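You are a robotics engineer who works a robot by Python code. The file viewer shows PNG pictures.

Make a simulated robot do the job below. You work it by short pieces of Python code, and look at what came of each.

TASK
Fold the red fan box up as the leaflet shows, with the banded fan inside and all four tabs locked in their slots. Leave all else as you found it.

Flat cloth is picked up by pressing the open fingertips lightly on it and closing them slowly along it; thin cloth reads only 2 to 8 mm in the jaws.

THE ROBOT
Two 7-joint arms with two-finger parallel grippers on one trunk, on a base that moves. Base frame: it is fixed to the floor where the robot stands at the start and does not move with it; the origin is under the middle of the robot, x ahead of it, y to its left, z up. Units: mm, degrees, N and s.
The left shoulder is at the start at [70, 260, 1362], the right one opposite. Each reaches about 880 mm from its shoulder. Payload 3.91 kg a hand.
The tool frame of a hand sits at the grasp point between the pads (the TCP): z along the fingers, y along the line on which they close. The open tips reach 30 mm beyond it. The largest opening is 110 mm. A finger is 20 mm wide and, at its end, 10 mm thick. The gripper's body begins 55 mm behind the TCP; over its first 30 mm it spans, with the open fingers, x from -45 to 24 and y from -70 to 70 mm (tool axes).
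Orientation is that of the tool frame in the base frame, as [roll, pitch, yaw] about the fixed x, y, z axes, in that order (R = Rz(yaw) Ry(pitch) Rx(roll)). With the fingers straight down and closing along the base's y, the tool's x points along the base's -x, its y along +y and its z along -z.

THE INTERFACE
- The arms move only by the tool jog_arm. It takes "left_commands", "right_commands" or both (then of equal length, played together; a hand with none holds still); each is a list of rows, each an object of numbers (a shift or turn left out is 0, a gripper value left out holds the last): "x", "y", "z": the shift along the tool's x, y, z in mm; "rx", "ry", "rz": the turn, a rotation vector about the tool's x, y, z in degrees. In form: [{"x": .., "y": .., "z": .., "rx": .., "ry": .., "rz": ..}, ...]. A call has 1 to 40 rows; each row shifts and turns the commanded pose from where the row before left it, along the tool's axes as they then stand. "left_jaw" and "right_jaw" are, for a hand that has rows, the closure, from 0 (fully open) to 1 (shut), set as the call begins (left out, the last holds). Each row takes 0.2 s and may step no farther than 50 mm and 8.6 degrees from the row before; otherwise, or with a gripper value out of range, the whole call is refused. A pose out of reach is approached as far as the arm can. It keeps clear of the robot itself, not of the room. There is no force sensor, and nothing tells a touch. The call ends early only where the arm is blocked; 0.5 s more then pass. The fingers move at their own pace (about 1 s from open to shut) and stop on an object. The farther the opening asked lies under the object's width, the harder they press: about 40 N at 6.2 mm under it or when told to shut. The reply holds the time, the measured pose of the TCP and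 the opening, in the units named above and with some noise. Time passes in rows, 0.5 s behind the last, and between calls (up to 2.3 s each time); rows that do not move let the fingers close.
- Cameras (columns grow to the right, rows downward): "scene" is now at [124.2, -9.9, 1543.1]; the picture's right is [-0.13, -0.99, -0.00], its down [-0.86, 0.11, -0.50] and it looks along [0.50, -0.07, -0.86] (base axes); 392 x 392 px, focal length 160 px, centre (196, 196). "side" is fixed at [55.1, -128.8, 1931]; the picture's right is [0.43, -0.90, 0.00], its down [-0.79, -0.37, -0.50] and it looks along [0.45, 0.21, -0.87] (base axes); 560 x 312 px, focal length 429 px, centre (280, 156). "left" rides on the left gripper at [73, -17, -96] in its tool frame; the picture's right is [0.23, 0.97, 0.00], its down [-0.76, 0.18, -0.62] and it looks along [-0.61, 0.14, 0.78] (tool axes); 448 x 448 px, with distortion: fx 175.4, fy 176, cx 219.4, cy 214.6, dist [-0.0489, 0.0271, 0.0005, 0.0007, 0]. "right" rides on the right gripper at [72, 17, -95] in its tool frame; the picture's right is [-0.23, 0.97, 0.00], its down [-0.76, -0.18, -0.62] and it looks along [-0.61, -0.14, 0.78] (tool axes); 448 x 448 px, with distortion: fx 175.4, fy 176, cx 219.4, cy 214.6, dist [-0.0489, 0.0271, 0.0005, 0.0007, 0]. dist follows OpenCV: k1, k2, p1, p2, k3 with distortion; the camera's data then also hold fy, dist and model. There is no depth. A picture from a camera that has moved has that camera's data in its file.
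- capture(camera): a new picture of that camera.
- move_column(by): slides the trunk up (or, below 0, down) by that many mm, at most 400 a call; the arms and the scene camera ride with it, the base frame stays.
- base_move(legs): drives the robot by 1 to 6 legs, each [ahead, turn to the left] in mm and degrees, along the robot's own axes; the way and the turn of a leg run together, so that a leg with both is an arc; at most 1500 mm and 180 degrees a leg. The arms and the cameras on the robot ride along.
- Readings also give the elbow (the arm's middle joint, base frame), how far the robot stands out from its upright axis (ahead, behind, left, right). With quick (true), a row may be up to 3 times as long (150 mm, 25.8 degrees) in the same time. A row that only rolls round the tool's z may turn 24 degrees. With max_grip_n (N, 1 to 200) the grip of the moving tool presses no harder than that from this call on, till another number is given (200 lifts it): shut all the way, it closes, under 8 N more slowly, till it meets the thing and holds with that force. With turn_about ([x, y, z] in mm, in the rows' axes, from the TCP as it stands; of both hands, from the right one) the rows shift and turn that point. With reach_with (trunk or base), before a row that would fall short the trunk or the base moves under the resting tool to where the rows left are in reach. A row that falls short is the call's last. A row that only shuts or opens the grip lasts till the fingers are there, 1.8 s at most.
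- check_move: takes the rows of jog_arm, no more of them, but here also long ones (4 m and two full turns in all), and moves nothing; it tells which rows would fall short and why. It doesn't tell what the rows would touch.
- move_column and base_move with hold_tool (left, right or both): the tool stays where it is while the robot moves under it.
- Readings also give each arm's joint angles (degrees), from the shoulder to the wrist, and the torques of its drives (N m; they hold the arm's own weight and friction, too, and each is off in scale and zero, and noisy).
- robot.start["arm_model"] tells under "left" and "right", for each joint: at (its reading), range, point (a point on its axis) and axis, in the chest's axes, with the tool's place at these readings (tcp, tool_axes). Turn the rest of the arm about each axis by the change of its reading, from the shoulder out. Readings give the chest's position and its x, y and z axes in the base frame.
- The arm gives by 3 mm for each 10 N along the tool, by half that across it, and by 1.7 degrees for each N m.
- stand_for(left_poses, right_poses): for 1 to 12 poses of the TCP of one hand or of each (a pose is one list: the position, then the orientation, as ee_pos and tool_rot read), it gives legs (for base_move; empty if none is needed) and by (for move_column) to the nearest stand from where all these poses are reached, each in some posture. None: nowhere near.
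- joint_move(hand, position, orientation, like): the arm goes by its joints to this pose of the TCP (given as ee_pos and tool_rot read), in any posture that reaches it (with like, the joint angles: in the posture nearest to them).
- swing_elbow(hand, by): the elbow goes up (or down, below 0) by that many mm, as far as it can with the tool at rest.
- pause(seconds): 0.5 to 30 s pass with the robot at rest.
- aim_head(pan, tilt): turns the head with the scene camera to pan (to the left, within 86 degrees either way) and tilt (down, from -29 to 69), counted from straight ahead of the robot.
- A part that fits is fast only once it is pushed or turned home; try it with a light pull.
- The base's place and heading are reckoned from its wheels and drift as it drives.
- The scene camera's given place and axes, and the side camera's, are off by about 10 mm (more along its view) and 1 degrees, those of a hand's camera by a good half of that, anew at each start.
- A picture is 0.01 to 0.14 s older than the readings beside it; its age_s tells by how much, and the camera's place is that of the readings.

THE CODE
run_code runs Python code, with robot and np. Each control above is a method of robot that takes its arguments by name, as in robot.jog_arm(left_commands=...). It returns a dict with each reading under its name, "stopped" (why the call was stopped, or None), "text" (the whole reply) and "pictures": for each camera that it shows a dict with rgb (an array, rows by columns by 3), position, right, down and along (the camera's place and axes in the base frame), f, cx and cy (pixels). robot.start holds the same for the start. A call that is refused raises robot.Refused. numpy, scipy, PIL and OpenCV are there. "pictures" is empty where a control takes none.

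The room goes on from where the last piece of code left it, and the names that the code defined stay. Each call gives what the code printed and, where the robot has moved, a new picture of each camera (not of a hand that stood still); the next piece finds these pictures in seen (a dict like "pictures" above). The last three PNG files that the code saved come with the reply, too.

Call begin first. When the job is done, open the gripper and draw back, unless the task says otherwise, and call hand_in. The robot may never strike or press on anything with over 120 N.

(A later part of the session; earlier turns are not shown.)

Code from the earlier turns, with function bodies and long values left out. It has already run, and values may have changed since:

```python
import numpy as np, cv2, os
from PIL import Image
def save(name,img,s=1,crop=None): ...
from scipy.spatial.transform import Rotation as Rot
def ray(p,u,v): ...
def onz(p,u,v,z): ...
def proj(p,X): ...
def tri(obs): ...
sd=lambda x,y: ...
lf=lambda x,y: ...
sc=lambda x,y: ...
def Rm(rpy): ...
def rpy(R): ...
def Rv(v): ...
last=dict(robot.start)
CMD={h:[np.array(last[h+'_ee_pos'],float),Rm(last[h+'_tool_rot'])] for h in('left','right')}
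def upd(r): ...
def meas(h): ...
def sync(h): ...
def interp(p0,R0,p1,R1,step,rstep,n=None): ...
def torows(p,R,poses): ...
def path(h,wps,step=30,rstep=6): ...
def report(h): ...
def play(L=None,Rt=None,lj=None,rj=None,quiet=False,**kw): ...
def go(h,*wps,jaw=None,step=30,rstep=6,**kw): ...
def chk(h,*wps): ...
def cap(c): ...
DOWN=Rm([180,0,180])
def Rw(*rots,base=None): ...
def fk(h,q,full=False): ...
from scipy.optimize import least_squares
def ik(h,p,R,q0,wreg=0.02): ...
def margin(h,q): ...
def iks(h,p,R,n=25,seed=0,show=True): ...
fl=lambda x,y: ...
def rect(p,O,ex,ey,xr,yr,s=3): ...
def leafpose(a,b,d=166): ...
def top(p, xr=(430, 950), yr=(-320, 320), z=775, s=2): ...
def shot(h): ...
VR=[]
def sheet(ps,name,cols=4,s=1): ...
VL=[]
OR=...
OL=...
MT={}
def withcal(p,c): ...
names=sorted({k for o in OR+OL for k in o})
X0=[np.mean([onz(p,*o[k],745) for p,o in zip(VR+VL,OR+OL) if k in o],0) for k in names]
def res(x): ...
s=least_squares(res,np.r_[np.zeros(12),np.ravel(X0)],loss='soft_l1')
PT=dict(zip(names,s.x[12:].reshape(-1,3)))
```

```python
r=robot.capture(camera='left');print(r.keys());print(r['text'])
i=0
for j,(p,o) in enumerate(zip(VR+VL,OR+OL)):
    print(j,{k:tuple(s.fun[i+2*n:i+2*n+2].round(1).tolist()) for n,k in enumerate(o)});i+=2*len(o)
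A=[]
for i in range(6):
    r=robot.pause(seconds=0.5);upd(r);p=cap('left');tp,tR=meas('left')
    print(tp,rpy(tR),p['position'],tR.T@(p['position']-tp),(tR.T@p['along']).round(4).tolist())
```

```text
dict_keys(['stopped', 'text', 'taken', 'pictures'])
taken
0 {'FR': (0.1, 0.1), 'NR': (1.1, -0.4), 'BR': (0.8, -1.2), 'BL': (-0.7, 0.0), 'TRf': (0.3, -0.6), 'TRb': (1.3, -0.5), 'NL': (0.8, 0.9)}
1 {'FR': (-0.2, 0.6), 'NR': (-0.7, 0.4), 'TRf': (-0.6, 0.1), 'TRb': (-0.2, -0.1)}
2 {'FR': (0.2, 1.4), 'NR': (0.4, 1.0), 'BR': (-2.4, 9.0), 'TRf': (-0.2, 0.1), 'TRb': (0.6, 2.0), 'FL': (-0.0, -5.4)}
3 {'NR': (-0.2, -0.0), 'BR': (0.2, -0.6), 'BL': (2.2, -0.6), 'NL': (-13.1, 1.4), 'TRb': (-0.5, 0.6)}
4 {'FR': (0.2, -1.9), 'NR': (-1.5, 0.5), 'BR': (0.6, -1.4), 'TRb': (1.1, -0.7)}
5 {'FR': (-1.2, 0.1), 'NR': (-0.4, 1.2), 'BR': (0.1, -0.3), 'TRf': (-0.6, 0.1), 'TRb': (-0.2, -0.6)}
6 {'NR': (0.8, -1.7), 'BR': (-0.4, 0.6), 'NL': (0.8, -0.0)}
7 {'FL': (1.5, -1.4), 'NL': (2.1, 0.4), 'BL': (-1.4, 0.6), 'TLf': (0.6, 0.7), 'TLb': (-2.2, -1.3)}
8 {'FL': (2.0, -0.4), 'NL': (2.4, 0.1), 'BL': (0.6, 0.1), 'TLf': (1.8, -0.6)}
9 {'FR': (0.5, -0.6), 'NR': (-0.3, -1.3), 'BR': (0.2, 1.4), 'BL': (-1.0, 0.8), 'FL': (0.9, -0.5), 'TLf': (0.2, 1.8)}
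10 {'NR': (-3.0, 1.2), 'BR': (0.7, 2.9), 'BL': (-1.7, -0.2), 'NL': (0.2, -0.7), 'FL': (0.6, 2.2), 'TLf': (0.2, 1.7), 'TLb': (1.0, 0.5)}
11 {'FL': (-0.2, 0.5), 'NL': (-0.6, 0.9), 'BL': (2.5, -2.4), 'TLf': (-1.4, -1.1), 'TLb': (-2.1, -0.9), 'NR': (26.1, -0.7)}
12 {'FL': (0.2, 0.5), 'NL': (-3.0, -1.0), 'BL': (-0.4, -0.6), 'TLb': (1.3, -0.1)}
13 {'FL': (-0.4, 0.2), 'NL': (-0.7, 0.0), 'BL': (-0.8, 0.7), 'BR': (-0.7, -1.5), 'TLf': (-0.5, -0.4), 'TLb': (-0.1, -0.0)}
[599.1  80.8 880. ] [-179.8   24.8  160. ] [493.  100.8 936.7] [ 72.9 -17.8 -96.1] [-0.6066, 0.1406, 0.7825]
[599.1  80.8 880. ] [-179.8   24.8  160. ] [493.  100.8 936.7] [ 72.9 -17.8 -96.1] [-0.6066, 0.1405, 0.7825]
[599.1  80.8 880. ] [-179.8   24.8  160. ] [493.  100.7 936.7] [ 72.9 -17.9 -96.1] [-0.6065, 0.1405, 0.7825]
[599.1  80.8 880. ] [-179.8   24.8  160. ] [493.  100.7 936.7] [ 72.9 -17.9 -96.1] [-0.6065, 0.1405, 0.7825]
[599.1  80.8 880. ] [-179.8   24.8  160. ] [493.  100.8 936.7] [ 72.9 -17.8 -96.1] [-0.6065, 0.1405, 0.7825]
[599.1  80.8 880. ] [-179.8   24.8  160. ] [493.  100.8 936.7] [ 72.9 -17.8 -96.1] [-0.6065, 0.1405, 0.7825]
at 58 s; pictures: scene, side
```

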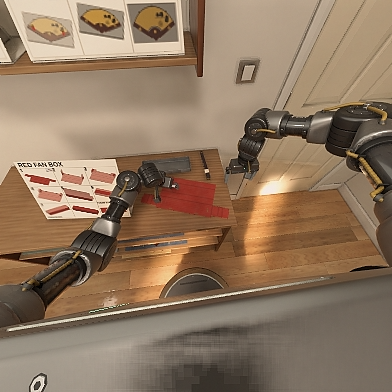

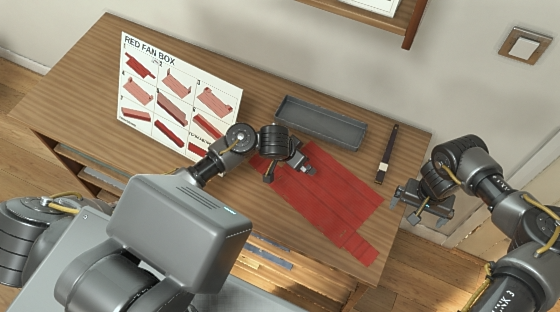

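```python
from scipy.ndimage import map_coordinates, gaussian_filter
def withcal(p,c):
    q=dict(p);C=np.stack([p['right'],p['down'],p['along']],1)
    u_,_,vt=np.linalg.svd(C);C=u_@vt
    q['position']=np.array(p['position'])+C@c[:3];C=C@Rv(c[3:6])
    q['right'],q['down'],q['along']=C[:,0],C[:,1],C[:,2];return q
for j,k in[(2,'BR'),(2,'FL'),(3,'NL')]: OR[j].pop(k,None)
OL[4].pop('NR',None)
s=least_squares(res,np.r_[np.zeros(12),np.ravel(X0)],loss='soft_l1')
print(np.std(s.fun),s.x[:12].round(2).tolist())
PT=dict(zip(names,s.x[12:].reshape(-1,3)))
for k in names: print(k,PT[k])
def redness(p):
    if 'red' not in p:
        a=p['rgb'].astype(float)+3
        p['red']=(a[...,0]-a[...,1])/(a[...,0]+a[...,1])
    return p['red']
def frame(x,y,th,z):
    # u to the right (about -y), v away (about +x)
    t=np.radians(th);ev=np.array([np.cos(t),np.sin(t),0]);eu=np.array([np.sin(t),-np.cos(t),0])
    return np.array([x,y,z]),eu,ev
def segs(g):
    Lh,Wt,f0,f1,Lt,Lw=g  # half length, total width, flap v0,v1, flap tip u, half length of long flap
    S=[((-Lh+3,0),(Lh-3,0)),((-Lw+3,Wt),(-90,Wt)),((-45,Wt),(45,Wt)),((90,Wt),(Lw-3,Wt))]
    for s in(-1,1):
        S+=[((s*Lw,f1+4),(s*Lw,Wt-3)),((s*(Lh+4),f0),(s*(Lt-3),f0)),((s*(Lh+4),f1),(s*(Lt-3),f1)),((s*Lt,f0+3),(s*Lt,f0+12)),((s*Lt,f1-12),(s*Lt,f1-3))]
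    return np.array(S,float)
def findedge(p,q,A,B,nrm_in,n,rng=4):
    # returns list of pixel edge points
    out=[];red=redness(p)
    for t in np.linspace(0,1,n):
        X=A+(B-A)*t
        if (X-q['position'])@q['along']<20: continue
        a,b,c=proj(q,[X,X+(B-A)/np.linalg.norm(B-A),X+nrm_in])
        if not(6<a[0]<441 and 6<a[1]<441): continue
        d=(b-a)/np.linalg.norm(b-a);m=np.array([-d[1],d[0]]);m*=np.sign(m@(c-a))
        ss=np.arange(-rng-2,rng+2.01,.25)
        pr=np.mean([map_coordinates(red,[(a+k*d)[1]+ss*m[1],(a+k*d)[0]+ss*m[0]],order=1) for k in(-1,0,1)],0)
        lo,hi=pr[:6].mean(),pr[-6:].mean()
        if hi<.38 or lo>.3 or lo<.08 or pr[-6:].std()>.04 or pr[:6].std()>.04: continue
        k=np.where((pr[:-1]<(lo+hi)/2)&(pr[1:]>=(lo+hi)/2))[0]
        if len(k)!=1: continue
        k=k[0];sv=ss[k]+.25*((lo+hi)/2-pr[k])/(pr[k+1]-pr[k])
        out.append((t,a+sv*m,m))
    return out
def world(F,uv): return F[0]+uv[...,0:1]*F[1]+uv[...,1:2]*F[2]
def collect(p,q,F,g,rng=4):
    S=segs(g);E=[]
    for i,(a,b) in enumerate(S):
        d=(b-a)/np.linalg.norm(b-a);m=np.array([-d[1],d[0]]);mid=(a+b)/2+m*1.5
        ins=(abs(mid[0])<g[0] and 0<mid[1]<g[1]) or (abs(mid[0])<g[4] and g[2]<mid[1]<g[3])
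        if not ins:m=-m
        for t,uv,n in findedge(p,q,world(F,a),world(F,b),m[0]*F[1]+m[1]*F[2],max(2,int(np.linalg.norm(b-a)/6)),rng): E.append((i,t,*uv,*n))
    return np.array(E).reshape(-1,6)
def eres(q,F,g,E):
    S=segs(g)[E[:,0].astype(int)];X=world(F,S[:,0]+(S[:,1]-S[:,0])*E[:,1:2])
    return ((proj(q,X)-E[:,2:4])*E[:,4:6]).sum(1)
c=(PT['FL']+PT['FR'])/2;d=PT['FR']-PT['FL']
x=np.r_[s.x[:12],c[0],c[1],np.degrees(np.arctan2(d[0],-d[1])),c[2],148,204,12,69,236,148]
V=VL+VR
for it in range(4):
    Es=[collect(p,withcal(p,x[:6] if p['hand']=='left' else x[6:12]),frame(*x[12:16]),x[16:]) for p in V]
    def f(x):
        return np.concatenate([eres(withcal(p,x[:6] if p['hand']=='left' else x[6:12]),frame(*x[12:16]),x[16:],E) for p,E in zip(V,Es)]+[x[:12]/np.array([5,5,5,.7,.7,.7]*2)])
    s2=least_squares(f,x,loss='soft_l1',f_scale=.5);x=s2.x
    print([len(E) for E in Es],np.std(s2.fun),x.round(2).tolist())
```

```text
1.0609886839787233 [-7.0, -13.65, -6.54, -0.84, -0.07, -0.13, 6.28, 0.13, -12.18, 0.08, -0.54, 0.79]
BL [735.8  86.  760.3]
BR [ 637.6 -197.1  758.2]
FL [543.5 152.7 753.8]
FR [ 443.1 -128.9  752.9]
NL [611.6 129.2 755.4]
NR [ 508.5 -151.3  757.3]
TLb [637.1 214.1 758.6]
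TLf [583.9 230.5 757.9]
TRb [ 476.6 -234.6  756.8]
TRf [ 425.  -216.4  755.5]
[106, 101, 142, 124, 143, 115, 108, 147, 115, 111, 89, 105, 88, 102] 0.5419777709122593 [-7.54, -10.83, -6.06, -0.34, 0.21, -0.19, 3.82, 1.34, -13.63, 0.01, -0.01, 0.85, 492.87, 11.4, -19.5, 758.21, 155.19, 208.6, 10.65, 69.97, 237.88, 148.97]
[81, 78, 116, 98, 122, 81, 80, 122, 89, 106, 65, 99, 85, 82] 0.5911985245852585 [-8.26, -11.48, -6.15, -0.37, 0.34, -0.2, 4.24, 1.83, -13.77, 0.11, -0.03, 0.79, 492.47, 11.19, -19.44, 758.55, 134.14, 208.77, 10.54, 69.83, 237.92, 148.75]
[103, 102, 117, 100, 130, 95, 90, 125, 92, 91, 69, 80, 65, 86] 0.5723843267988244 [-7.72, -9.23, -5.98, -0.18, 0.3, -0.29, 1.97, 2.15, -13.8, -0.08, 0.19, 0.8, 493.5, 10.98, -19.35, 758.93, 106.7, 209.12, 10.65, 70.08, 238.37, 148.88]
[100, 97, 106, 96, 121, 93, 84, 118, 82, 82, 70, 72, 61, 88] 0.5700032087967336 [-7.66, -8.97, -6.27, -0.16, 0.29, -0.28, 2.26, 1.91, -14.15, -0.15, 0.15, 0.79, 493.47, 11.2, -19.36, 759.05, 71.71, 209.28, 10.66, 70.14, 238.4, 148.78]
at 58 s; pictures: none, as the robot has not moved
```

```python
x[16]=148.8
for it in range(2):
    Es=[collect(p,withcal(p,x[:6] if p['hand']=='left' else x[6:12]),frame(*x[12:16]),x[16:]) for p in V]
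    def f(x):
        g=x[16:].copy();g[0]=g[5]
        return np.concatenate([eres(withcal(p,x[:6] if p['hand']=='left' else x[6:12]),frame(*x[12:16]),g,E) for p,E in zip(V,Es)]+[x[:12]/np.array([5,5,5,.7,.7,.7]*2)])
    s2=least_squares(f,x,loss='soft_l1',f_scale=.5);x=s2.x;x[16]=x[21]
print(np.std(s2.fun),x.round(2).tolist())
CAL={'left':x[:6].copy(),'right':x[6:12].copy()};BP=x[12:16].copy();G=x[16:].copy()
def cal(p): return withcal(p,CAL[p['hand']])
def fitpose(p,bp,g=None,rng=5,its=3,z=True):
    g=G if g is None else g;q=cal(p);bp=np.array(bp,float)
    for it in range(its):
        E=collect(p,q,frame(*bp),g,rng)
        s=least_squares(lambda y:eres(q,frame(*y,bp[3]),g,E),bp[:3],loss='soft_l1',f_scale=.5);bp[:3]=s.x
    return bp,len(E),np.std(s.fun)
for p in V: print(p['hand'],fitpose(p,BP))
def boxview(p,bp,ur,vr,s=5,grid=10,dz=0):
    F=frame(*bp);im=rect(cal(p),F[0]+[0,0,dz],F[1],F[2],ur,vr,s).copy()
    if grid:
        for u in range(int(np.ceil(ur[0]/grid))*grid,int(ur[1]),grid):
            X=int((u-ur[0])*s);cv2.line(im,(X,0),(X,12),(255,255,255),1);cv2.putText(im,str(u),(X+2,22),0,.4,(255,255,255),1)
        for v in range(int(np.ceil(vr[0]/grid))*grid,int(vr[1]),grid):
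            Y=int((vr[1]-v)*s);cv2.line(im,(0,Y),(12,Y),(255,255,255),1);cv2.putText(im,str(v),(14,Y+4),0,.4,(255,255,255),1)
    return im
def enh(im):
    return np.clip((im.astype(float)-im.mean((0,1)))*2+im.mean((0,1)),0,255).astype(np.uint8)
Image.fromarray(enh(boxview(VR[0],fitpose(VR[0],BP)[0],(40,250),(-10,220),6))).save('a.png')
Image.fromarray(enh(boxview(VL[6],fitpose(VL[6],BP)[0],(-250,-40),(-10,220),6))).save('b.png')
Image.fromarray(enh(boxview(VR[5],fitpose(VR[5],BP)[0],(40,250),(-10,220),6))).save('c.png')
```

```text
0.5779515013300196 [-7.91, -10.6, -5.99, -0.34, 0.29, -0.11, 3.98, 0.93, -14.07, -0.12, -0.05, 0.88, 492.97, 11.46, -19.54, 758.5, 149.03, 209.09, 10.56, 69.98, 238.24, 149.03]
left (array([493.3,  11.1, -19.6, 758.5]), 102, np.float64(0.2737026251041862))
left (array([492. ,  11.6, -19.6, 758.5]), 102, np.float64(0.22127128397115622))
left (array([494.2,  13.3, -19.6, 758.5]), 134, np.float64(0.31738921881916543))
left (array([492.8,  11.2, -19.5, 758.5]), 123, np.float64(0.3388667025705602))
left (array([492.6,  10.7, -19.5, 758.5]), 145, np.float64(0.28968721344657833))
left (array([493.6,  12.5, -19.6, 758.5]), 102, np.float64(0.271256147548155))
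left (array([493.1,  11.4, -19.5, 758.5]), 103, np.float64(0.4477610799862652))
right (array([493.3,  10.8, -19.6, 758.5]), 143, np.float64(0.26103962725035756))
right (array([492.3,  10.7, -19.5, 758.5]), 110, np.float64(0.23976263602096012))
right (array([493. ,  11.9, -19.5, 758.5]), 107, np.float64(0.2599365579706147))
right (array([491.6,  11.7, -19.5, 758.5]), 92, np.float64(0.3312077992886247))
right (array([492.9,  12.2, -19.7, 758.5]), 102, np.float64(0.23625283091732519))
right (array([493.6,  11.6, -19.6, 758.5]), 85, np.float64(0.31272644932329663))
right (array([492.8,  11.1, -19.3, 758.5]), 104, np.float64(0.2438687933807648))
at 58 s; pictures: a.png, b.png, c.png
```

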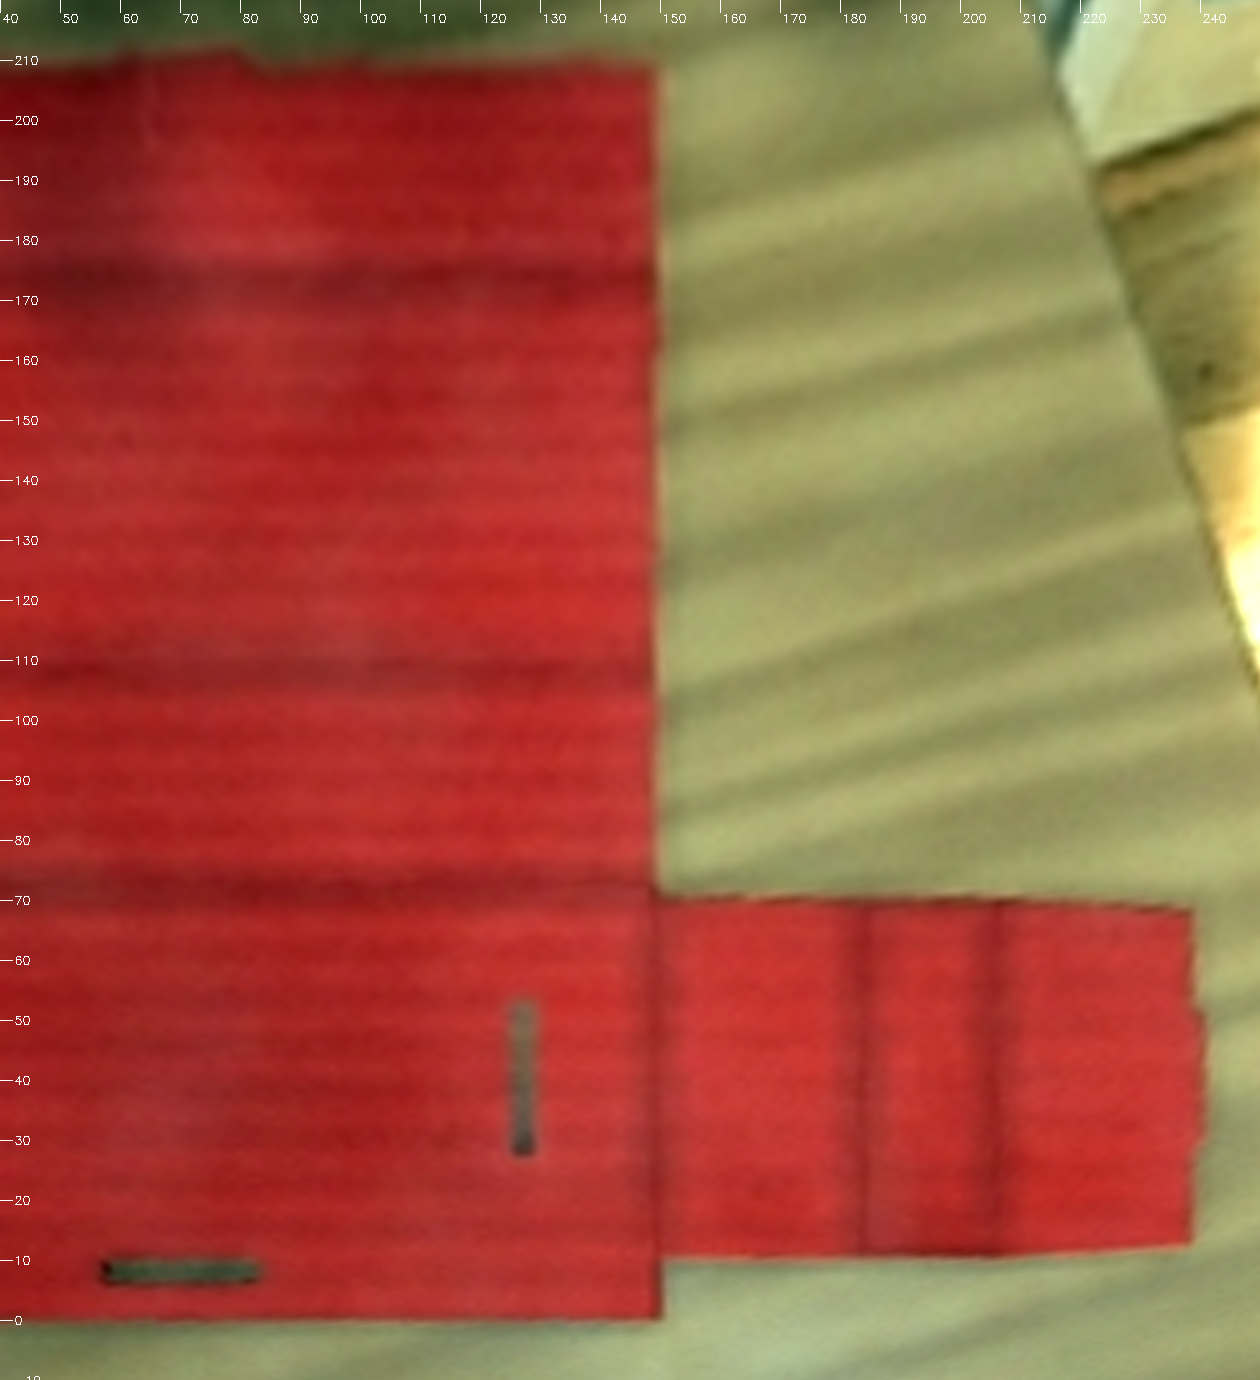

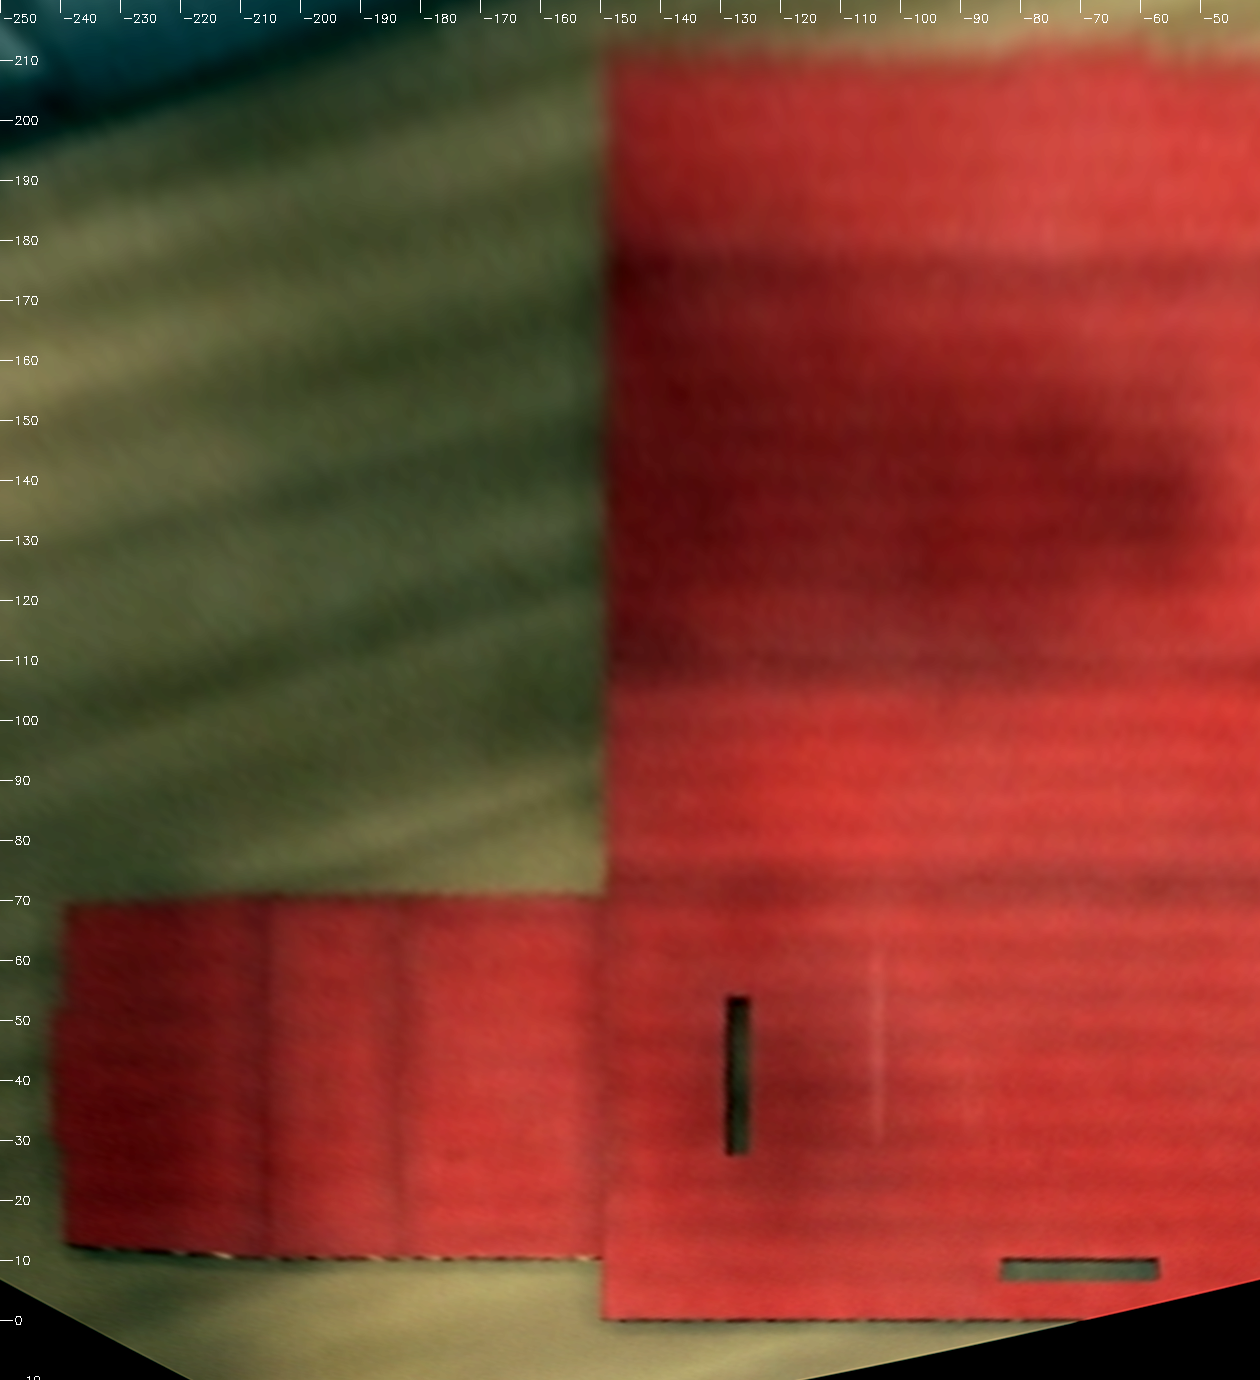

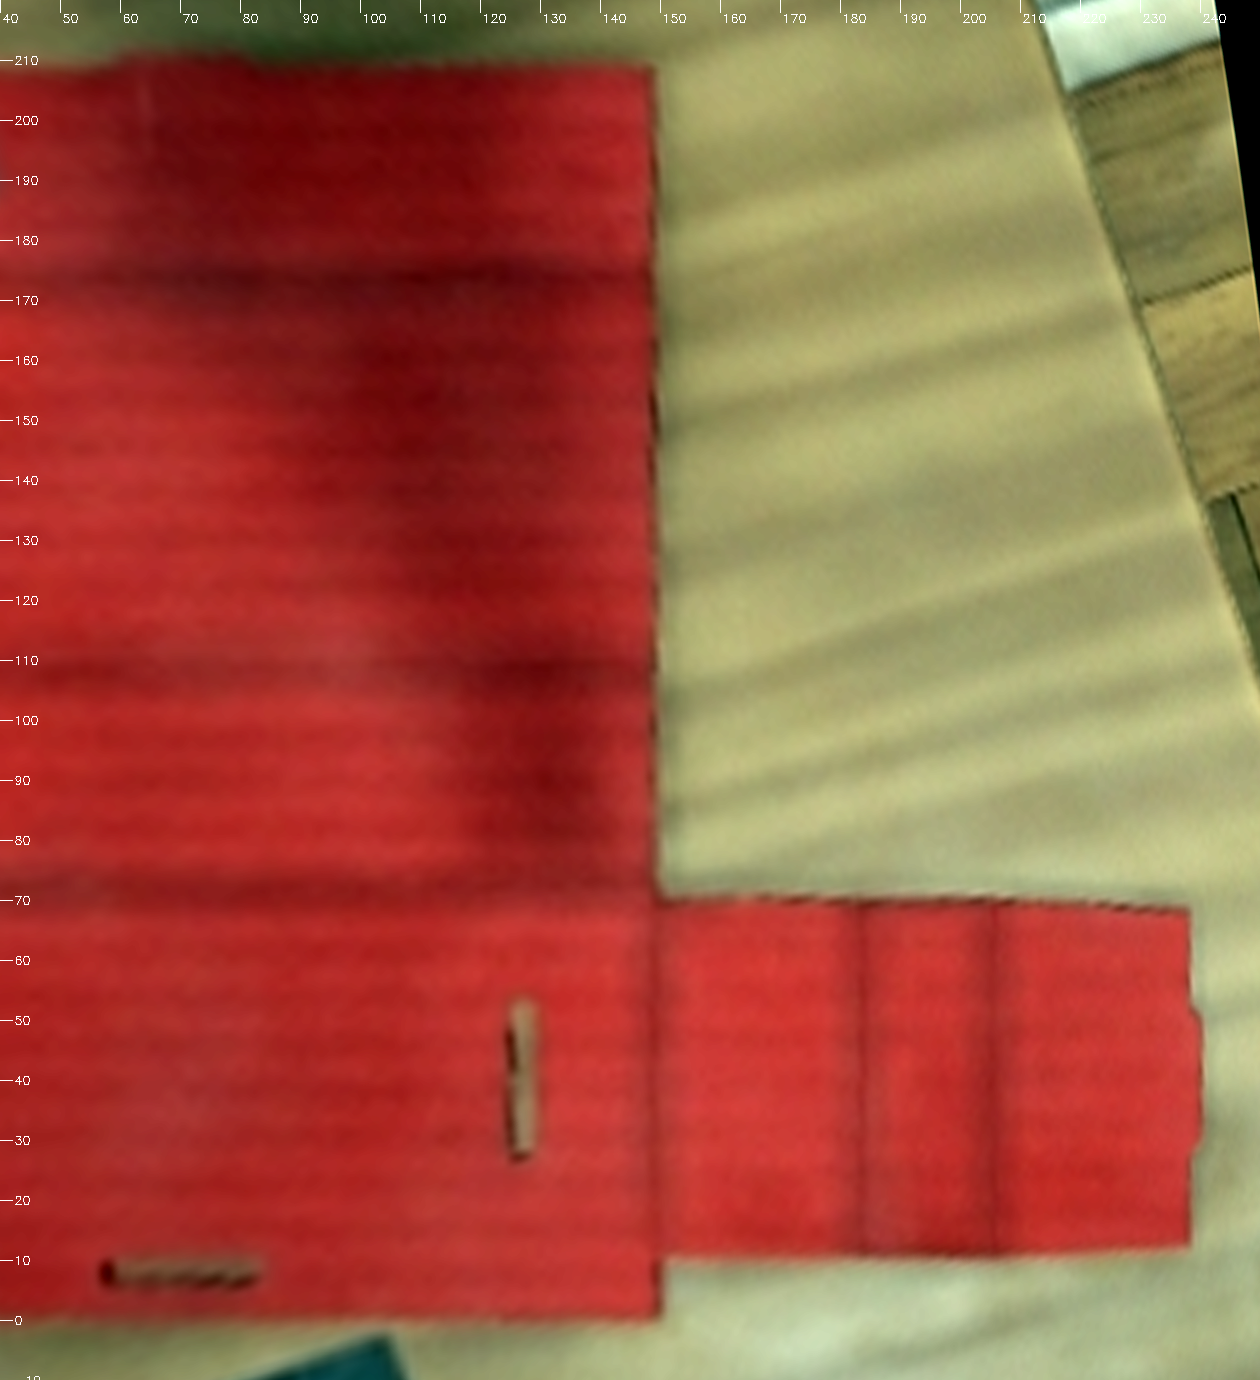

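```python
from scipy.signal import find_peaks
def prof(p,ur,vr,axis):
    bp=fitpose(p,BP)[0];im=boxview(p,bp,ur,vr,5,0)[...,0].astype(float)
    if axis=='v': pr=im.mean(1)[::-1];c0=vr[0]+.2
    else: pr=im.mean(0);c0=ur[0]
    pr=gaussian_filter(pr,5)-gaussian_filter(pr,30)
    k,_=find_peaks(-pr,prominence=4);return (c0+k/5).round(1)
for p in(VR[0],VR[3],VR[5],VR[6],VL[3]): print('v',prof(p,(95,140),(58,200),'v'))
for p in(VR[0],VR[1],VR[4],VR[5]): print('u',prof(p,(135,230),(20,60),'u'))
for p in(VL[0],VL[3],VL[4],VL[6]): print('u',prof(p,(-230,-135),(20,60),'u'))
def topc(p,xr,yr,z=756.5,s=2,grid=50):
    im=top(cal(p) if 'hand' in p else p,xr,yr,z,s).copy()
    for X in range(int(np.ceil(xr[0]/grid))*grid,xr[1],grid):
        Y=int((xr[1]-X)*s);cv2.line(im,(0,Y),(im.shape[1],Y),(0,255,255),1);cv2.putText(im,str(X),(2,Y-2),0,.4,(0,255,255),1)
    for y in range(int(np.ceil(yr[0]/grid))*grid,yr[1],grid):
        X=int((yr[1]-y)*s);cv2.line(im,(X,0),(X,im.shape[0]),(0,255,255),1);cv2.putText(im,str(y),(X+2,12),0,.4,(0,255,255),1)
    return im
Image.fromarray(topc(VR[1],(330,600),(-320,300))).save('a.png')
Image.fromarray(topc(VR[5],(330,950),(-320,200))).save('b.png')
Image.fromarray(topc(VL[0],(450,980),(-320,320))).save('c.png')
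```

```text
v [ 72.   90.  108.  153.6 173.6]
v [ 71.8  89.6 108.  122.8 130.4 145.4 153.4 173.6]
v [ 72.   89.6 108.2 130.  173.6]
v [ 72.4  90.2 108.4 145.8 174. ]
v [ 71.8  89.6 107.8 145.2 173.2]
u [149.2 183.6 205.4]
u [148.8 183.4 205. ]
u [149.  183.4 205. ]
u [148.8 183.6 205.2]
u [-205.4 -183.2 -149.6]
u [-205.8 -183.4 -149.8]
u [-205.6 -183.2 -149.6]
u [-206.2 -183.6 -149.6]
at 58 s; pictures: a.png, b.png, c.png
```

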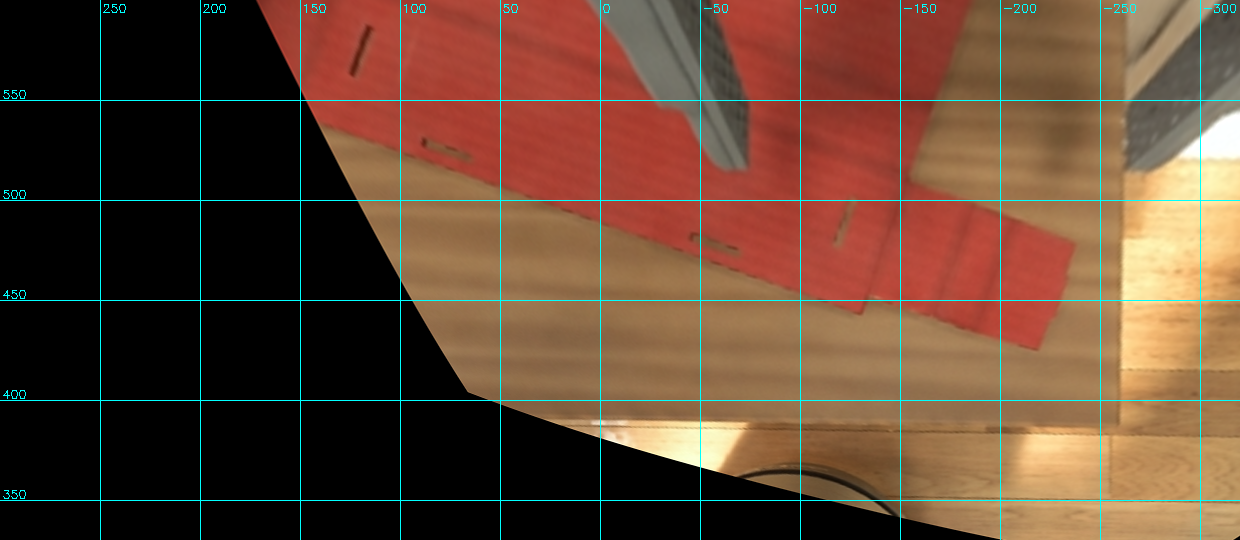

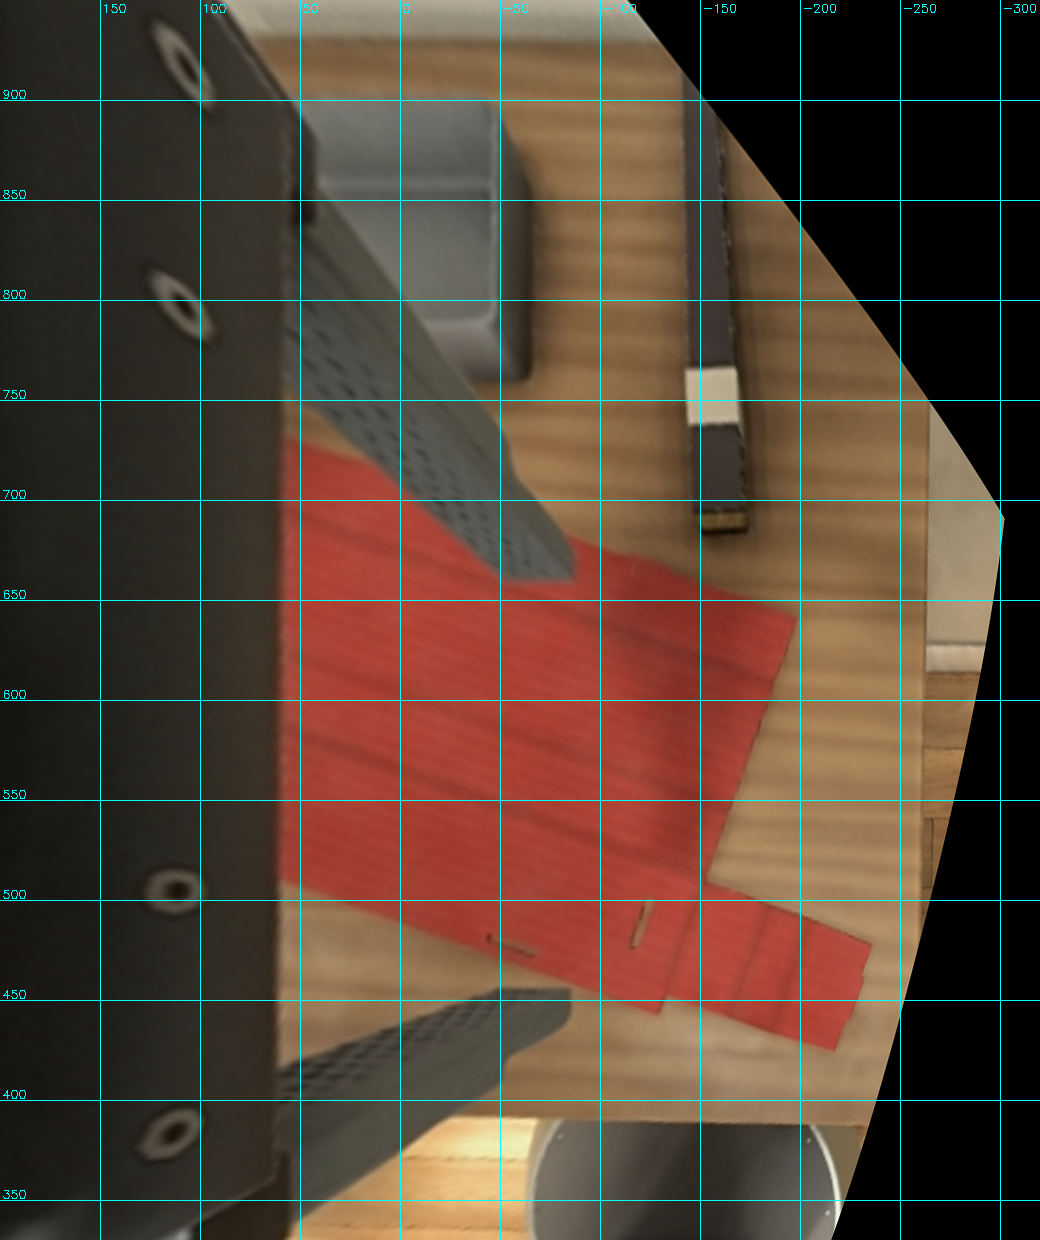

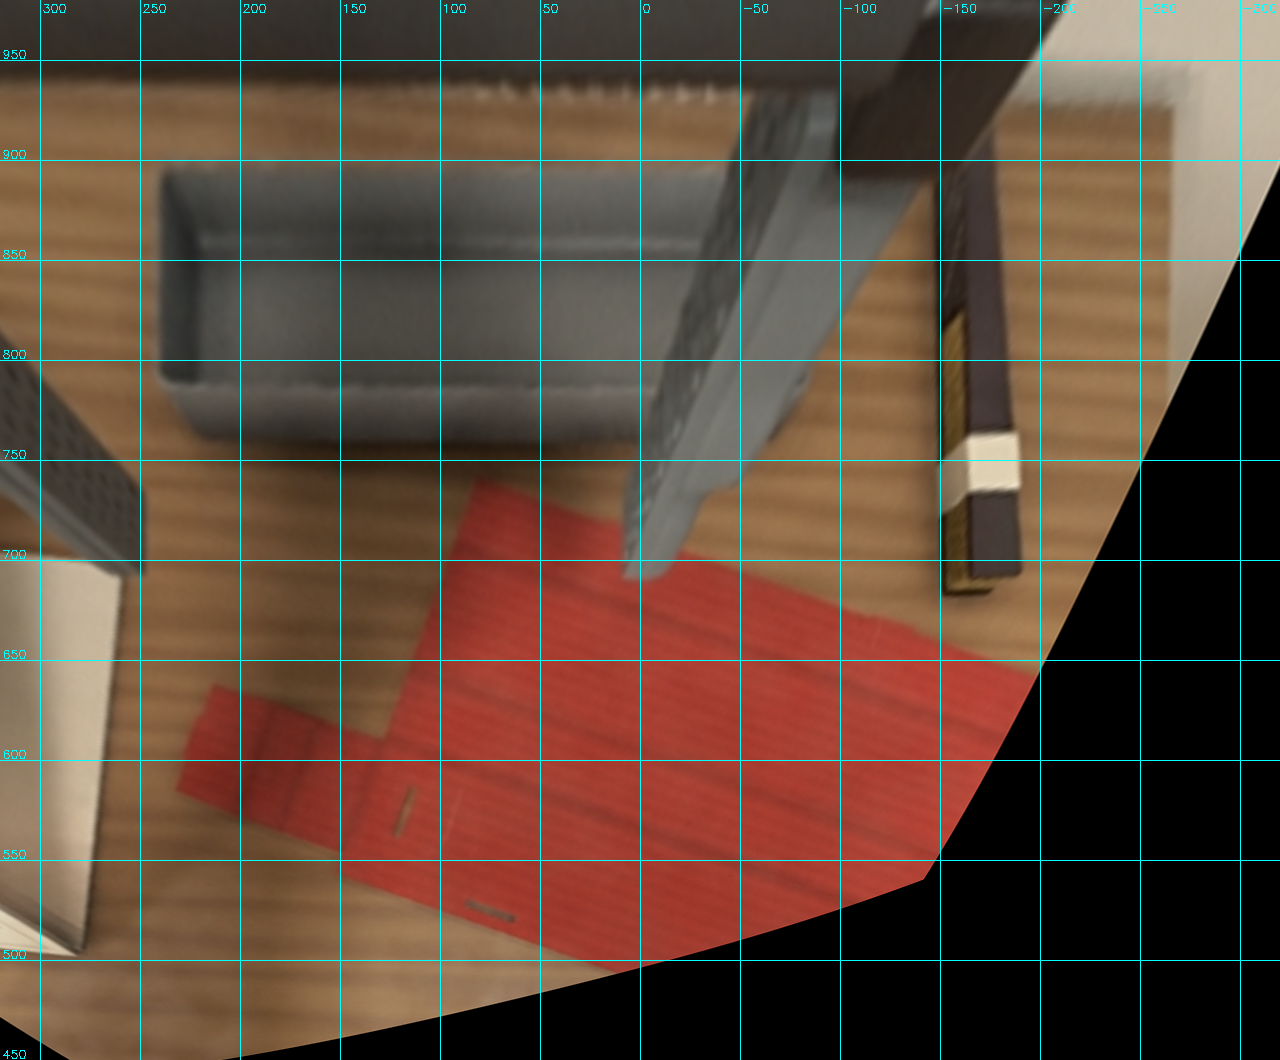

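```python
def Rz_x(z,xx):
    z=np.array(z,float);z/=np.linalg.norm(z);xx=np.array(xx,float);xx-=z*(xx@z);xx/=np.linalg.norm(xx)
    return np.stack([xx,np.cross(z,xx),z],1)
import time
t0=time.time()
chest0=list(last['chest position'])
Rend=Rz_x([1,0,0],[0,0,1])
for bx,dz in[(-150,0),(-150,-200),(-250,-200),(-250,-350)]:
    last['chest position']=[bx,0,1361+dz]
    for h,y in(('right',-200),('left',120)):
        o=iks(h,[360,y,775],Rend,n=14,show=False)
        o.sort(key=lambda q:q[2])
        print(bx,dz,h)
        for q in o: print('   ',q,round(margin(h,np.r_[q[:6],0])),fk(h,q,True)[2][3])
last['chest position']=chest0
print(time.time()-t0)
```

```text
-150 0 right
    [   7.8    3.9  -50.    40.3   55.4   23.8 -136.8] 27 [  -9.  -261.7  988.1]
    [   5.3    3.3  -41.1   44.8   47.5   28.1 -145. ] 26 [ -22.2 -261.2  985.8]
    [   4.9    3.1  -39.9   45.4   46.3   28.6 -146.2] 26 [ -24.  -260.9  985.6]
    [   1.4    0.9  -26.1   50.7   31.7   33.3 -159.6] 24 [ -42.9 -252.6  983.3]
    [  -0.7   -2.   -13.8   53.7   17.    35.8 -172. ] 21 [ -54.8 -239.5  982.8]
    [  -0.7   -2.   -13.8   53.7   17.    35.8 -172. ] 21 [ -54.8 -239.5  982.8]
    [  -0.7   -2.   -13.8   53.7   17.    35.8 -172. ] 21 [ -54.8 -239.5  982.8]
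    [  -0.7   -2.   -13.8   53.7   17.    35.8 -172. ] 21 [ -54.8 -239.5  982.8]
    [ -1.6  -6.5   2.   54.8  -2.7  36.7 172. ] 17 [ -59.5 -218.5  984.2]
-150 0 left
    [   9.    -7.7  -41.6   32.3   52.4   32.  -145.1] 15 [  0.6 189.3 997. ]
    [   7.8   -7.5  -38.3   35.3   48.7   33.2 -149.3] 16 [ -5.8 192.1 995.1]
    [  19.   -16.9  -34.     2.    61.    46.  -131. ] 0 [  60.3  133.5 1032. ]
    [   3.3   -8.6  -22.8   44.5   30.    38.  -167.7] 14 [-30.4 191.7 991. ]
    [   2.5   -9.3  -19.    45.8   25.2   38.7 -172. ] 14 [-34.9 189.5 990.9]
    [   2.5   -9.3  -19.    45.8   25.2   38.7 -172. ] 14 [-34.8 189.5 990.9]
    [   2.5   -9.3  -19.    45.8   25.2   38.7 -172. ] 14 [-34.8 189.5 990.9]
    [   2.5   -9.3  -19.    45.8   25.2   38.7 -172. ] 14 [-34.8 189.5 990.9]
    [  0.7 -12.3  -4.8  48.7   6.5  40.4 172. ] 11 [-44.6 177.2 992.4]
-150 -200 right
    [   2.7   23.3  -54.1  104.    54.3  -10.8 -168. ] 30 [ -45.  -386.3  804.8]
    [   0.8   21.9  -50.4  104.3   51.1   -9.9 -169.2] 33 [ -55.2 -378.9  801.4]
    [  -3.2   18.2  -42.   104.9   43.5   -7.8 -172. ] 39 [ -77.9 -358.5  794.4]
    [  -3.2   18.2  -42.   104.9   43.5   -7.8 -172. ] 39 [ -77.9 -358.5  794.4]
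    [  -3.2   18.2  -42.   104.9   43.5   -7.8 -172. ] 39 [ -77.9 -358.5  794.4]
    [  -3.2   18.2  -42.   104.9   43.5   -7.8 -172. ] 39 [ -77.9 -358.5  794.4]
    [  -3.2   18.2  -42.   104.9   43.5   -7.8 -172. ] 39 [ -77.9 -358.5  794.4]
    [  -3.2   18.2  -42.   104.9   43.5   -7.8 -172. ] 39 [ -77.9 -358.5  794.4]
    [-13.9  -7.2  -4.  106.6   2.1  -2.8 172. ] 16 [-140.6 -210.8  789.5]
-150 -200 left
    [  10.1   15.2  -67.6   98.    66.4  -13.1 -172. ] 18 [ -3.  331.8 796.3]
    [  10.1   15.2  -67.6   98.    66.4  -13.1 -172. ] 18 [ -3.  331.8 796.3]
    [  10.1   15.2  -67.6   98.    66.4  -13.1 -172. ] 18 [ -3.  331.8 796.3]
    [  10.1   15.2  -67.6   98.    66.4  -13.1 -172. ] 18 [ -3.  331.8 796.3]
    [  10.1   15.2  -67.6   98.    66.4  -13.1 -172. ] 18 [ -3.  331.8 796.3]
    [  10.1   15.2  -67.6   98.    66.4  -13.1 -172. ] 18 [ -3.  331.8 796.3]
    [  10.1   15.2  -67.6   98.    66.4  -13.1 -172. ] 18 [ -3.  331.8 796.3]
    [ -9.2  -2.4 -28.3 102.   27.5  -1.4 172. ] 21 [-114.   229.7  784.2]
-250 -200 right
    [  72.3    5.8 -142.4   82.2  -78.8 -105.5   43.2] 5 [ 172.8 -279.5 1022.9]
    [  71.     6.3 -140.1   80.8  -84.  -106.8   46.5] 0 [ 169.8 -281.5 1015.6]
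    [  18.3   22.1  -59.1   88.    51.6  -15.7 -155.2] 32 [ -51.9 -377.7  823.7]
    [  13.1   18.3  -47.8   89.2   43.5  -11.8 -160.7] 41 [ -77.1 -357.3  808.9]
    [  11.5   16.9  -44.1   89.6   40.7  -10.7 -162.5] 40 [ -84.9 -349.2  804.6]
    [   5.4    8.4  -27.    91.    26.2   -6.3 -172. ] 31 [-117.4 -301.5  788.9]
    [   5.4    8.4  -27.    91.    26.2   -6.3 -172. ] 31 [-117.4 -301.5  788.9]
    [   5.4    8.4  -27.    91.    26.2   -6.3 -172. ] 31 [-117.4 -301.5  788.9]
    [   5.4    8.4  -27.    91.    26.2   -6.3 -172. ] 31 [-117.4 -301.5  788.9]
    [  1.3  -7.9  -1.1  92.    1.3  -3.3 172. ] 15 [-140.9 -207.1  787.2]
-250 -200 left
    [  70.6   -1.3 -136.8   77.8  -76.3 -102.6   34.2] 8 [ 168.5  230.2 1014.2]
    [  68.9   -1.5 -134.6   75.3  -84.  -103.9   40.1] 0 [ 164.3  228.2 1004.9]
    [  20.7   12.1  -63.5   82.6   56.9  -16.2 -160.5] 27 [-34.8 312.4 814.3]
    [  13.9    7.5  -49.1   84.5   46.4  -10.  -168.1] 31 [-69.4 286.7 798.9]
    [  13.5    7.2  -48.1   84.6   45.6   -9.7 -168.7] 30 [-71.7 284.6 798.1]
    [  11.1    4.8  -42.4   85.3   40.9   -7.5 -172. ] 28 [-84.8 270.9 793.8]
    [  11.1    4.8  -42.4   85.3   40.9   -7.5 -172. ] 28 [-84.8 270.9 793.8]
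    [  11.1    4.8  -42.4   85.3   40.9   -7.5 -172. ] 28 [-84.8 270.9 793.8]
    [  11.1    4.8  -42.4   85.3   40.9   -7.5 -172. ] 28 [-84.8 270.9 793.8]
    [  11.1    4.8  -42.4   85.3   40.9   -7.5 -172. ] 28 [-84.8 270.9 793.8]
    [  3.3  -8.7 -17.3  87.6  17.8  -1.  172. ] 14 [-129.   193.8  790.8]
-250 -350 right
    [  81.6   23.9 -115.   110.4  -84.  -107.6   17.6] 0 [ 171.3 -387.7  946.1]
    [  81.6   23.9 -115.   110.4  -84.  -107.6   17.6] 0 [ 171.3 -387.7  946.1]
    [  81.6   23.9 -115.   110.4  -84.  -107.6   17.6] 0 [ 171.3 -387.7  946.1]
    [  24.9   25.9  -56.2  113.    54.9  -37.2 -172. ] 29 [ -16.7 -402.4  699.4]
    [  24.9   25.9  -56.2  113.    54.9  -37.2 -172. ] 29 [ -16.7 -402.4  699.4]
    [  24.9   25.9  -56.2  113.    54.9  -37.2 -172. ] 29 [ -16.7 -402.3  699.4]
    [  24.9   25.9  -56.2  113.    54.9  -37.2 -172. ] 29 [ -16.7 -402.3  699.4]
    [  24.9   25.9  -56.2  113.    54.9  -37.2 -172. ] 29 [ -16.7 -402.3  699.4]
    [  24.9   25.9  -56.2  113.    54.9  -37.2 -172. ] 29 [ -16.8 -402.3  699.4]
    [  24.9   25.9  -56.2  113.    54.9  -37.2 -172. ] 29 [ -16.8 -402.3  699.4]
    [  6.9  -1.7 -12.8 114.7  15.1 -30.9 172. ] 21 [-104.7 -242.   639.4]
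-250 -350 left
    [  73.8   16.8 -101.3  105.4  -84.  -109.3    5.1] 0 [174.3 340.4 901.5]
    [  73.8   16.8 -101.3  105.4  -84.  -109.3    5.1] 0 [174.3 340.4 901.5]
    [  73.8   16.8 -101.3  105.4  -84.  -109.3    5.1] 0 [174.3 340.4 901.5]
    [  73.8   16.8 -101.3  105.4  -84.  -109.3    5.1] 0 [174.3 340.4 901.5]
    [ 18.5   6.9 -45.8 109.   50.  -31.5 172. ] 30 [-39.5 283.4 659.2]
8.955055475234985
at 58 s; pictures: none, as the robot has not moved
```

```python
def bw(bp,u,v,w=0):
    F=frame(*bp);return F[0]+u*F[1]+v*F[2]+np.array([0,0,w])
BT=np.array([391-35,0,-0.7,BP[3]])
for h in('left','right'):
    chk(h,(bw(BP,0,60,90),Rw([0,0,BP[2]])),(bw(BP,0,60,28),None),(bw(BT,0,60,28),Rw([0,0,BT[2]])),(bw(BT,0,60,90),None))
print(bw(BP,0,60,28),bw(BT,0,60,28))
```

```text
every row is in reach
right hand would fall short: row 2, 3 (row 2: the arm would meet the other arm; short by 27.0 mm and 0.0 degrees; another posture of the arm reaches the last pose; with reach_with the robot looks for a place from which the rows are in reach)
[549.5  -8.6 786.5] [416.   -0.7 786.5]
at 58 s; pictures: scene, side
```

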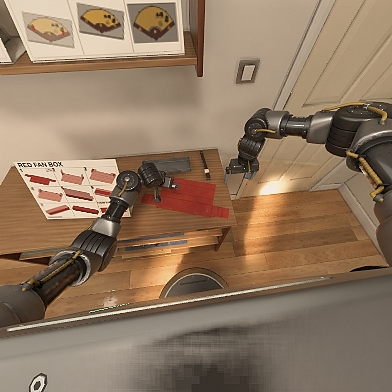

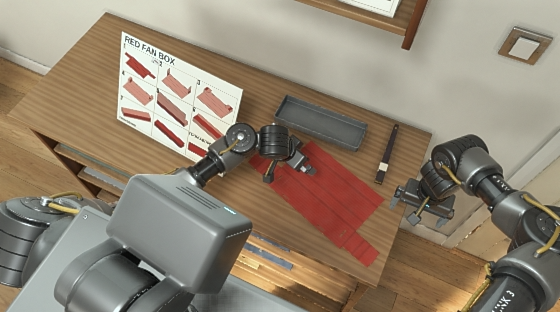

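```python
def settle(t=0.5):
    r=robot.pause(seconds=t);upd(r);return r
def jac(h):
    p,R,pts,axs=fk(h,np.array(last[h+'_joint angles']),True)
    return np.array([np.r_[np.cross(a,(p-o)/1000),a] for o,a in zip(pts,axs)])
def tq(h): return np.array(last[h+'_joint torques'],float)
def force(h,t0):
    J=jac(h)[:,:3];return -np.linalg.lstsq(J,tq(h)-t0,rcond=None)[0]
Ry=Rw([0,0,BP[2]])
go('left',(bw(BP,0,60,90),Ry));go('left',bw(BP,0,60,42),step=10);go('left',bw(BP,0,60,38),step=2);settle();report('left')
t0=tq('left');e0=meas('left')[0]-CMD['left'][0]
for i in range(14):
    go('left',CMD['left'][0]-[0,0,1],quiet=True);settle()
    e=meas('left')[0]-CMD['left'][0]
    print(CMD['left'][0][2].round(1),meas('left')[0],e,force('left',t0),tq('left'))
    if e[2]-e0[2]>1.6: break
```

```text
left pos [547.3  -9.  849.5] err [-2.2 -0.4  1. ] roterr [ 0.3  0.2 -0.2] gap 110.0 q [ 36.6 -13.7 -22.   48.5 -42.6 -86.4  48.4]
left pos [548.1  -9.5 798.8] err [-1.4 -0.9 -1.7] roterr [ 0.3  0.1 -0.2] gap 110.0 q [ 39.3 -13.4 -29.8  35.7 -33.4 -73.5  43.9]
left pos [548.3 -10.3 795.4] err [-1.2 -1.7 -1.1] roterr [ 0.3  0.2 -0.2] gap 110.0 q [ 39.6 -13.6 -30.3  34.3 -32.6 -72.4  43.2]
left pos [548.3 -10.5 795.6] err [-1.2 -1.9 -0.9] roterr [ 0.3  0.1 -0.2] gap 110.0 q [ 39.6 -13.6 -30.3  34.4 -32.6 -72.4  43.3]
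795.5 [548.2 -10.5 795.5] [-1.3 -1.9 -0. ] [ 0.2 -0.2 -0.3] [16.4 -5.3  1.3  4.8  0.   0.1  0. ]
794.5 [547.3  -9.3 795.5] [-2.2 -0.7  1. ] [ 0.1 -0.2 -0.4] [16.5 -5.2  1.4  4.9  0.   0.1  0. ]
at 64 s; pictures: scene, left, side
```

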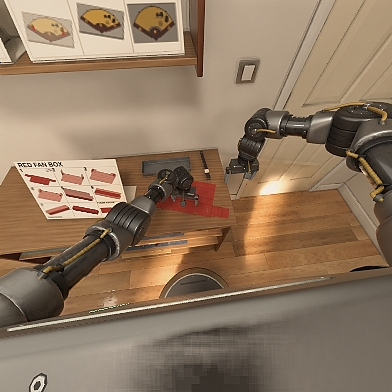

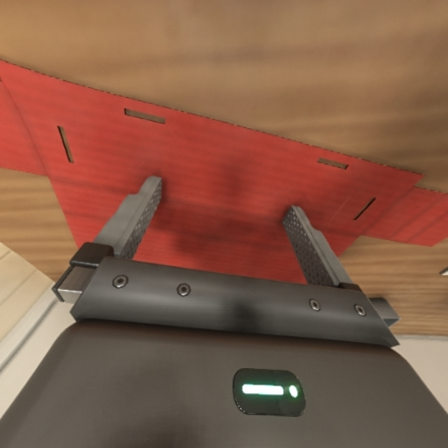

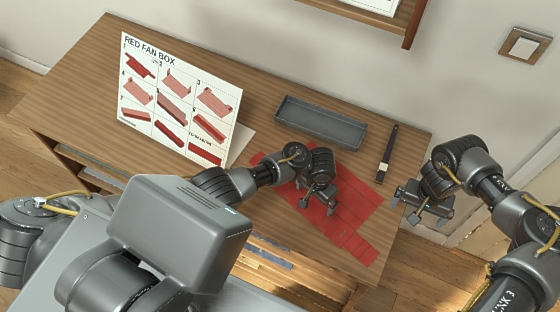

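```python
for i in range(14):
    go('left',CMD['left'][0]-[0,0,1],quiet=True);settle()
    e=meas('left')[0]-CMD['left'][0];F=force('left',t0)
    print(CMD['left'][0][2].round(1),meas('left')[0],e,F,tq('left'))
    if abs(F[2])>6 or e[2]>4: break
```

```text
793.5 [548.9 -10.2 793.5] [-0.6 -1.6 -0. ] [ 0.3  0.  -0.2] [16.1 -5.3  1.4  5.2 -0.   0.1 -0. ]
792.5 [549.2 -10.5 792. ] [-0.3 -1.9 -0.5] [ 0.6  0.1 -0.2] [16.1 -5.5  1.2  4.9 -0.1  0.1  0. ]
791.5 [549.4 -10.6 791.5] [-0.1 -2.  -0. ] [-0.3 -0.1  1.1] [16.2 -5.1  1.1  4.3  0.1  0.2  0. ]
790.5 [549.2 -10.7 791.5] [-0.3 -2.1  1. ] [1.3 0.1 2.3] [14.5 -5.1  1.   4.1 -0.2  0.1  0. ]
789.5 [549.2 -10.7 791.4] [-0.3 -2.1  1.9] [-0.5  0.6  4. ] [14.6 -4.8  1.   4.2  0.1  0.2  0.1]
788.5 [549.2 -10.7 791.4] [-0.3 -2.1  2.9] [-0.2  1.3  8. ] [12.7 -4.6  0.8  3.  -0.1  0.4  0. ]
at 69 s; pictures: scene, left, side
```

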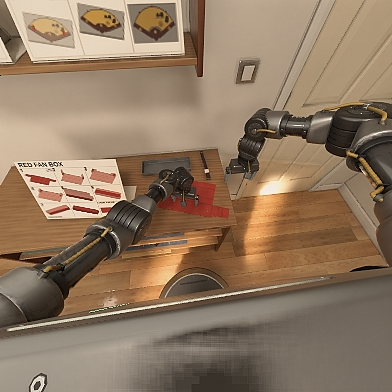

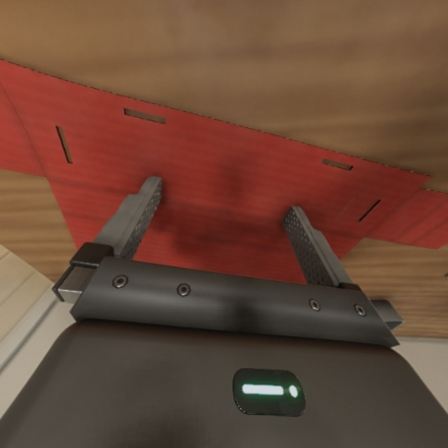

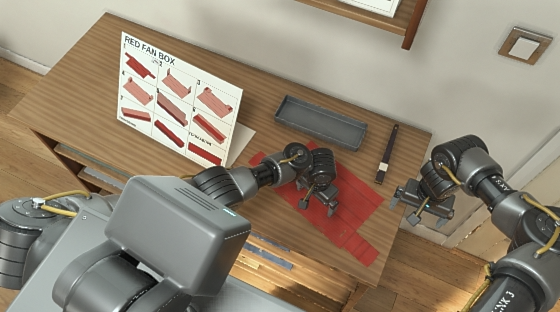

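```python
VT=shot('left')
p0=CMD['left'][0].copy();p1=bw(BT,0,60);p1[2]=p0[2]
go('left',((p0+p1)/2,Rw([0,0,(BP[2]+BT[2])/2])),step=4,rstep=1);settle();report('left');print(force('left',t0))
```

```text
left pos [484.3  -6.1 791.5] err [ 1.5 -1.4  3. ] roterr [-0.1 -0.2  0. ] gap 109.9 q [ 25.2 -10.5 -28.8  58.2 -34.8 -84.   54.9]
left pos [484.2  -6.1 791.4] err [ 1.4 -1.4  2.9] roterr [-0.1 -0.2  0. ] gap 109.9 q [ 25.2 -10.5 -28.8  58.3 -34.8 -83.9  54.9]
[8.8 0.  7.4]
at 74 s; pictures: scene, left, side
```

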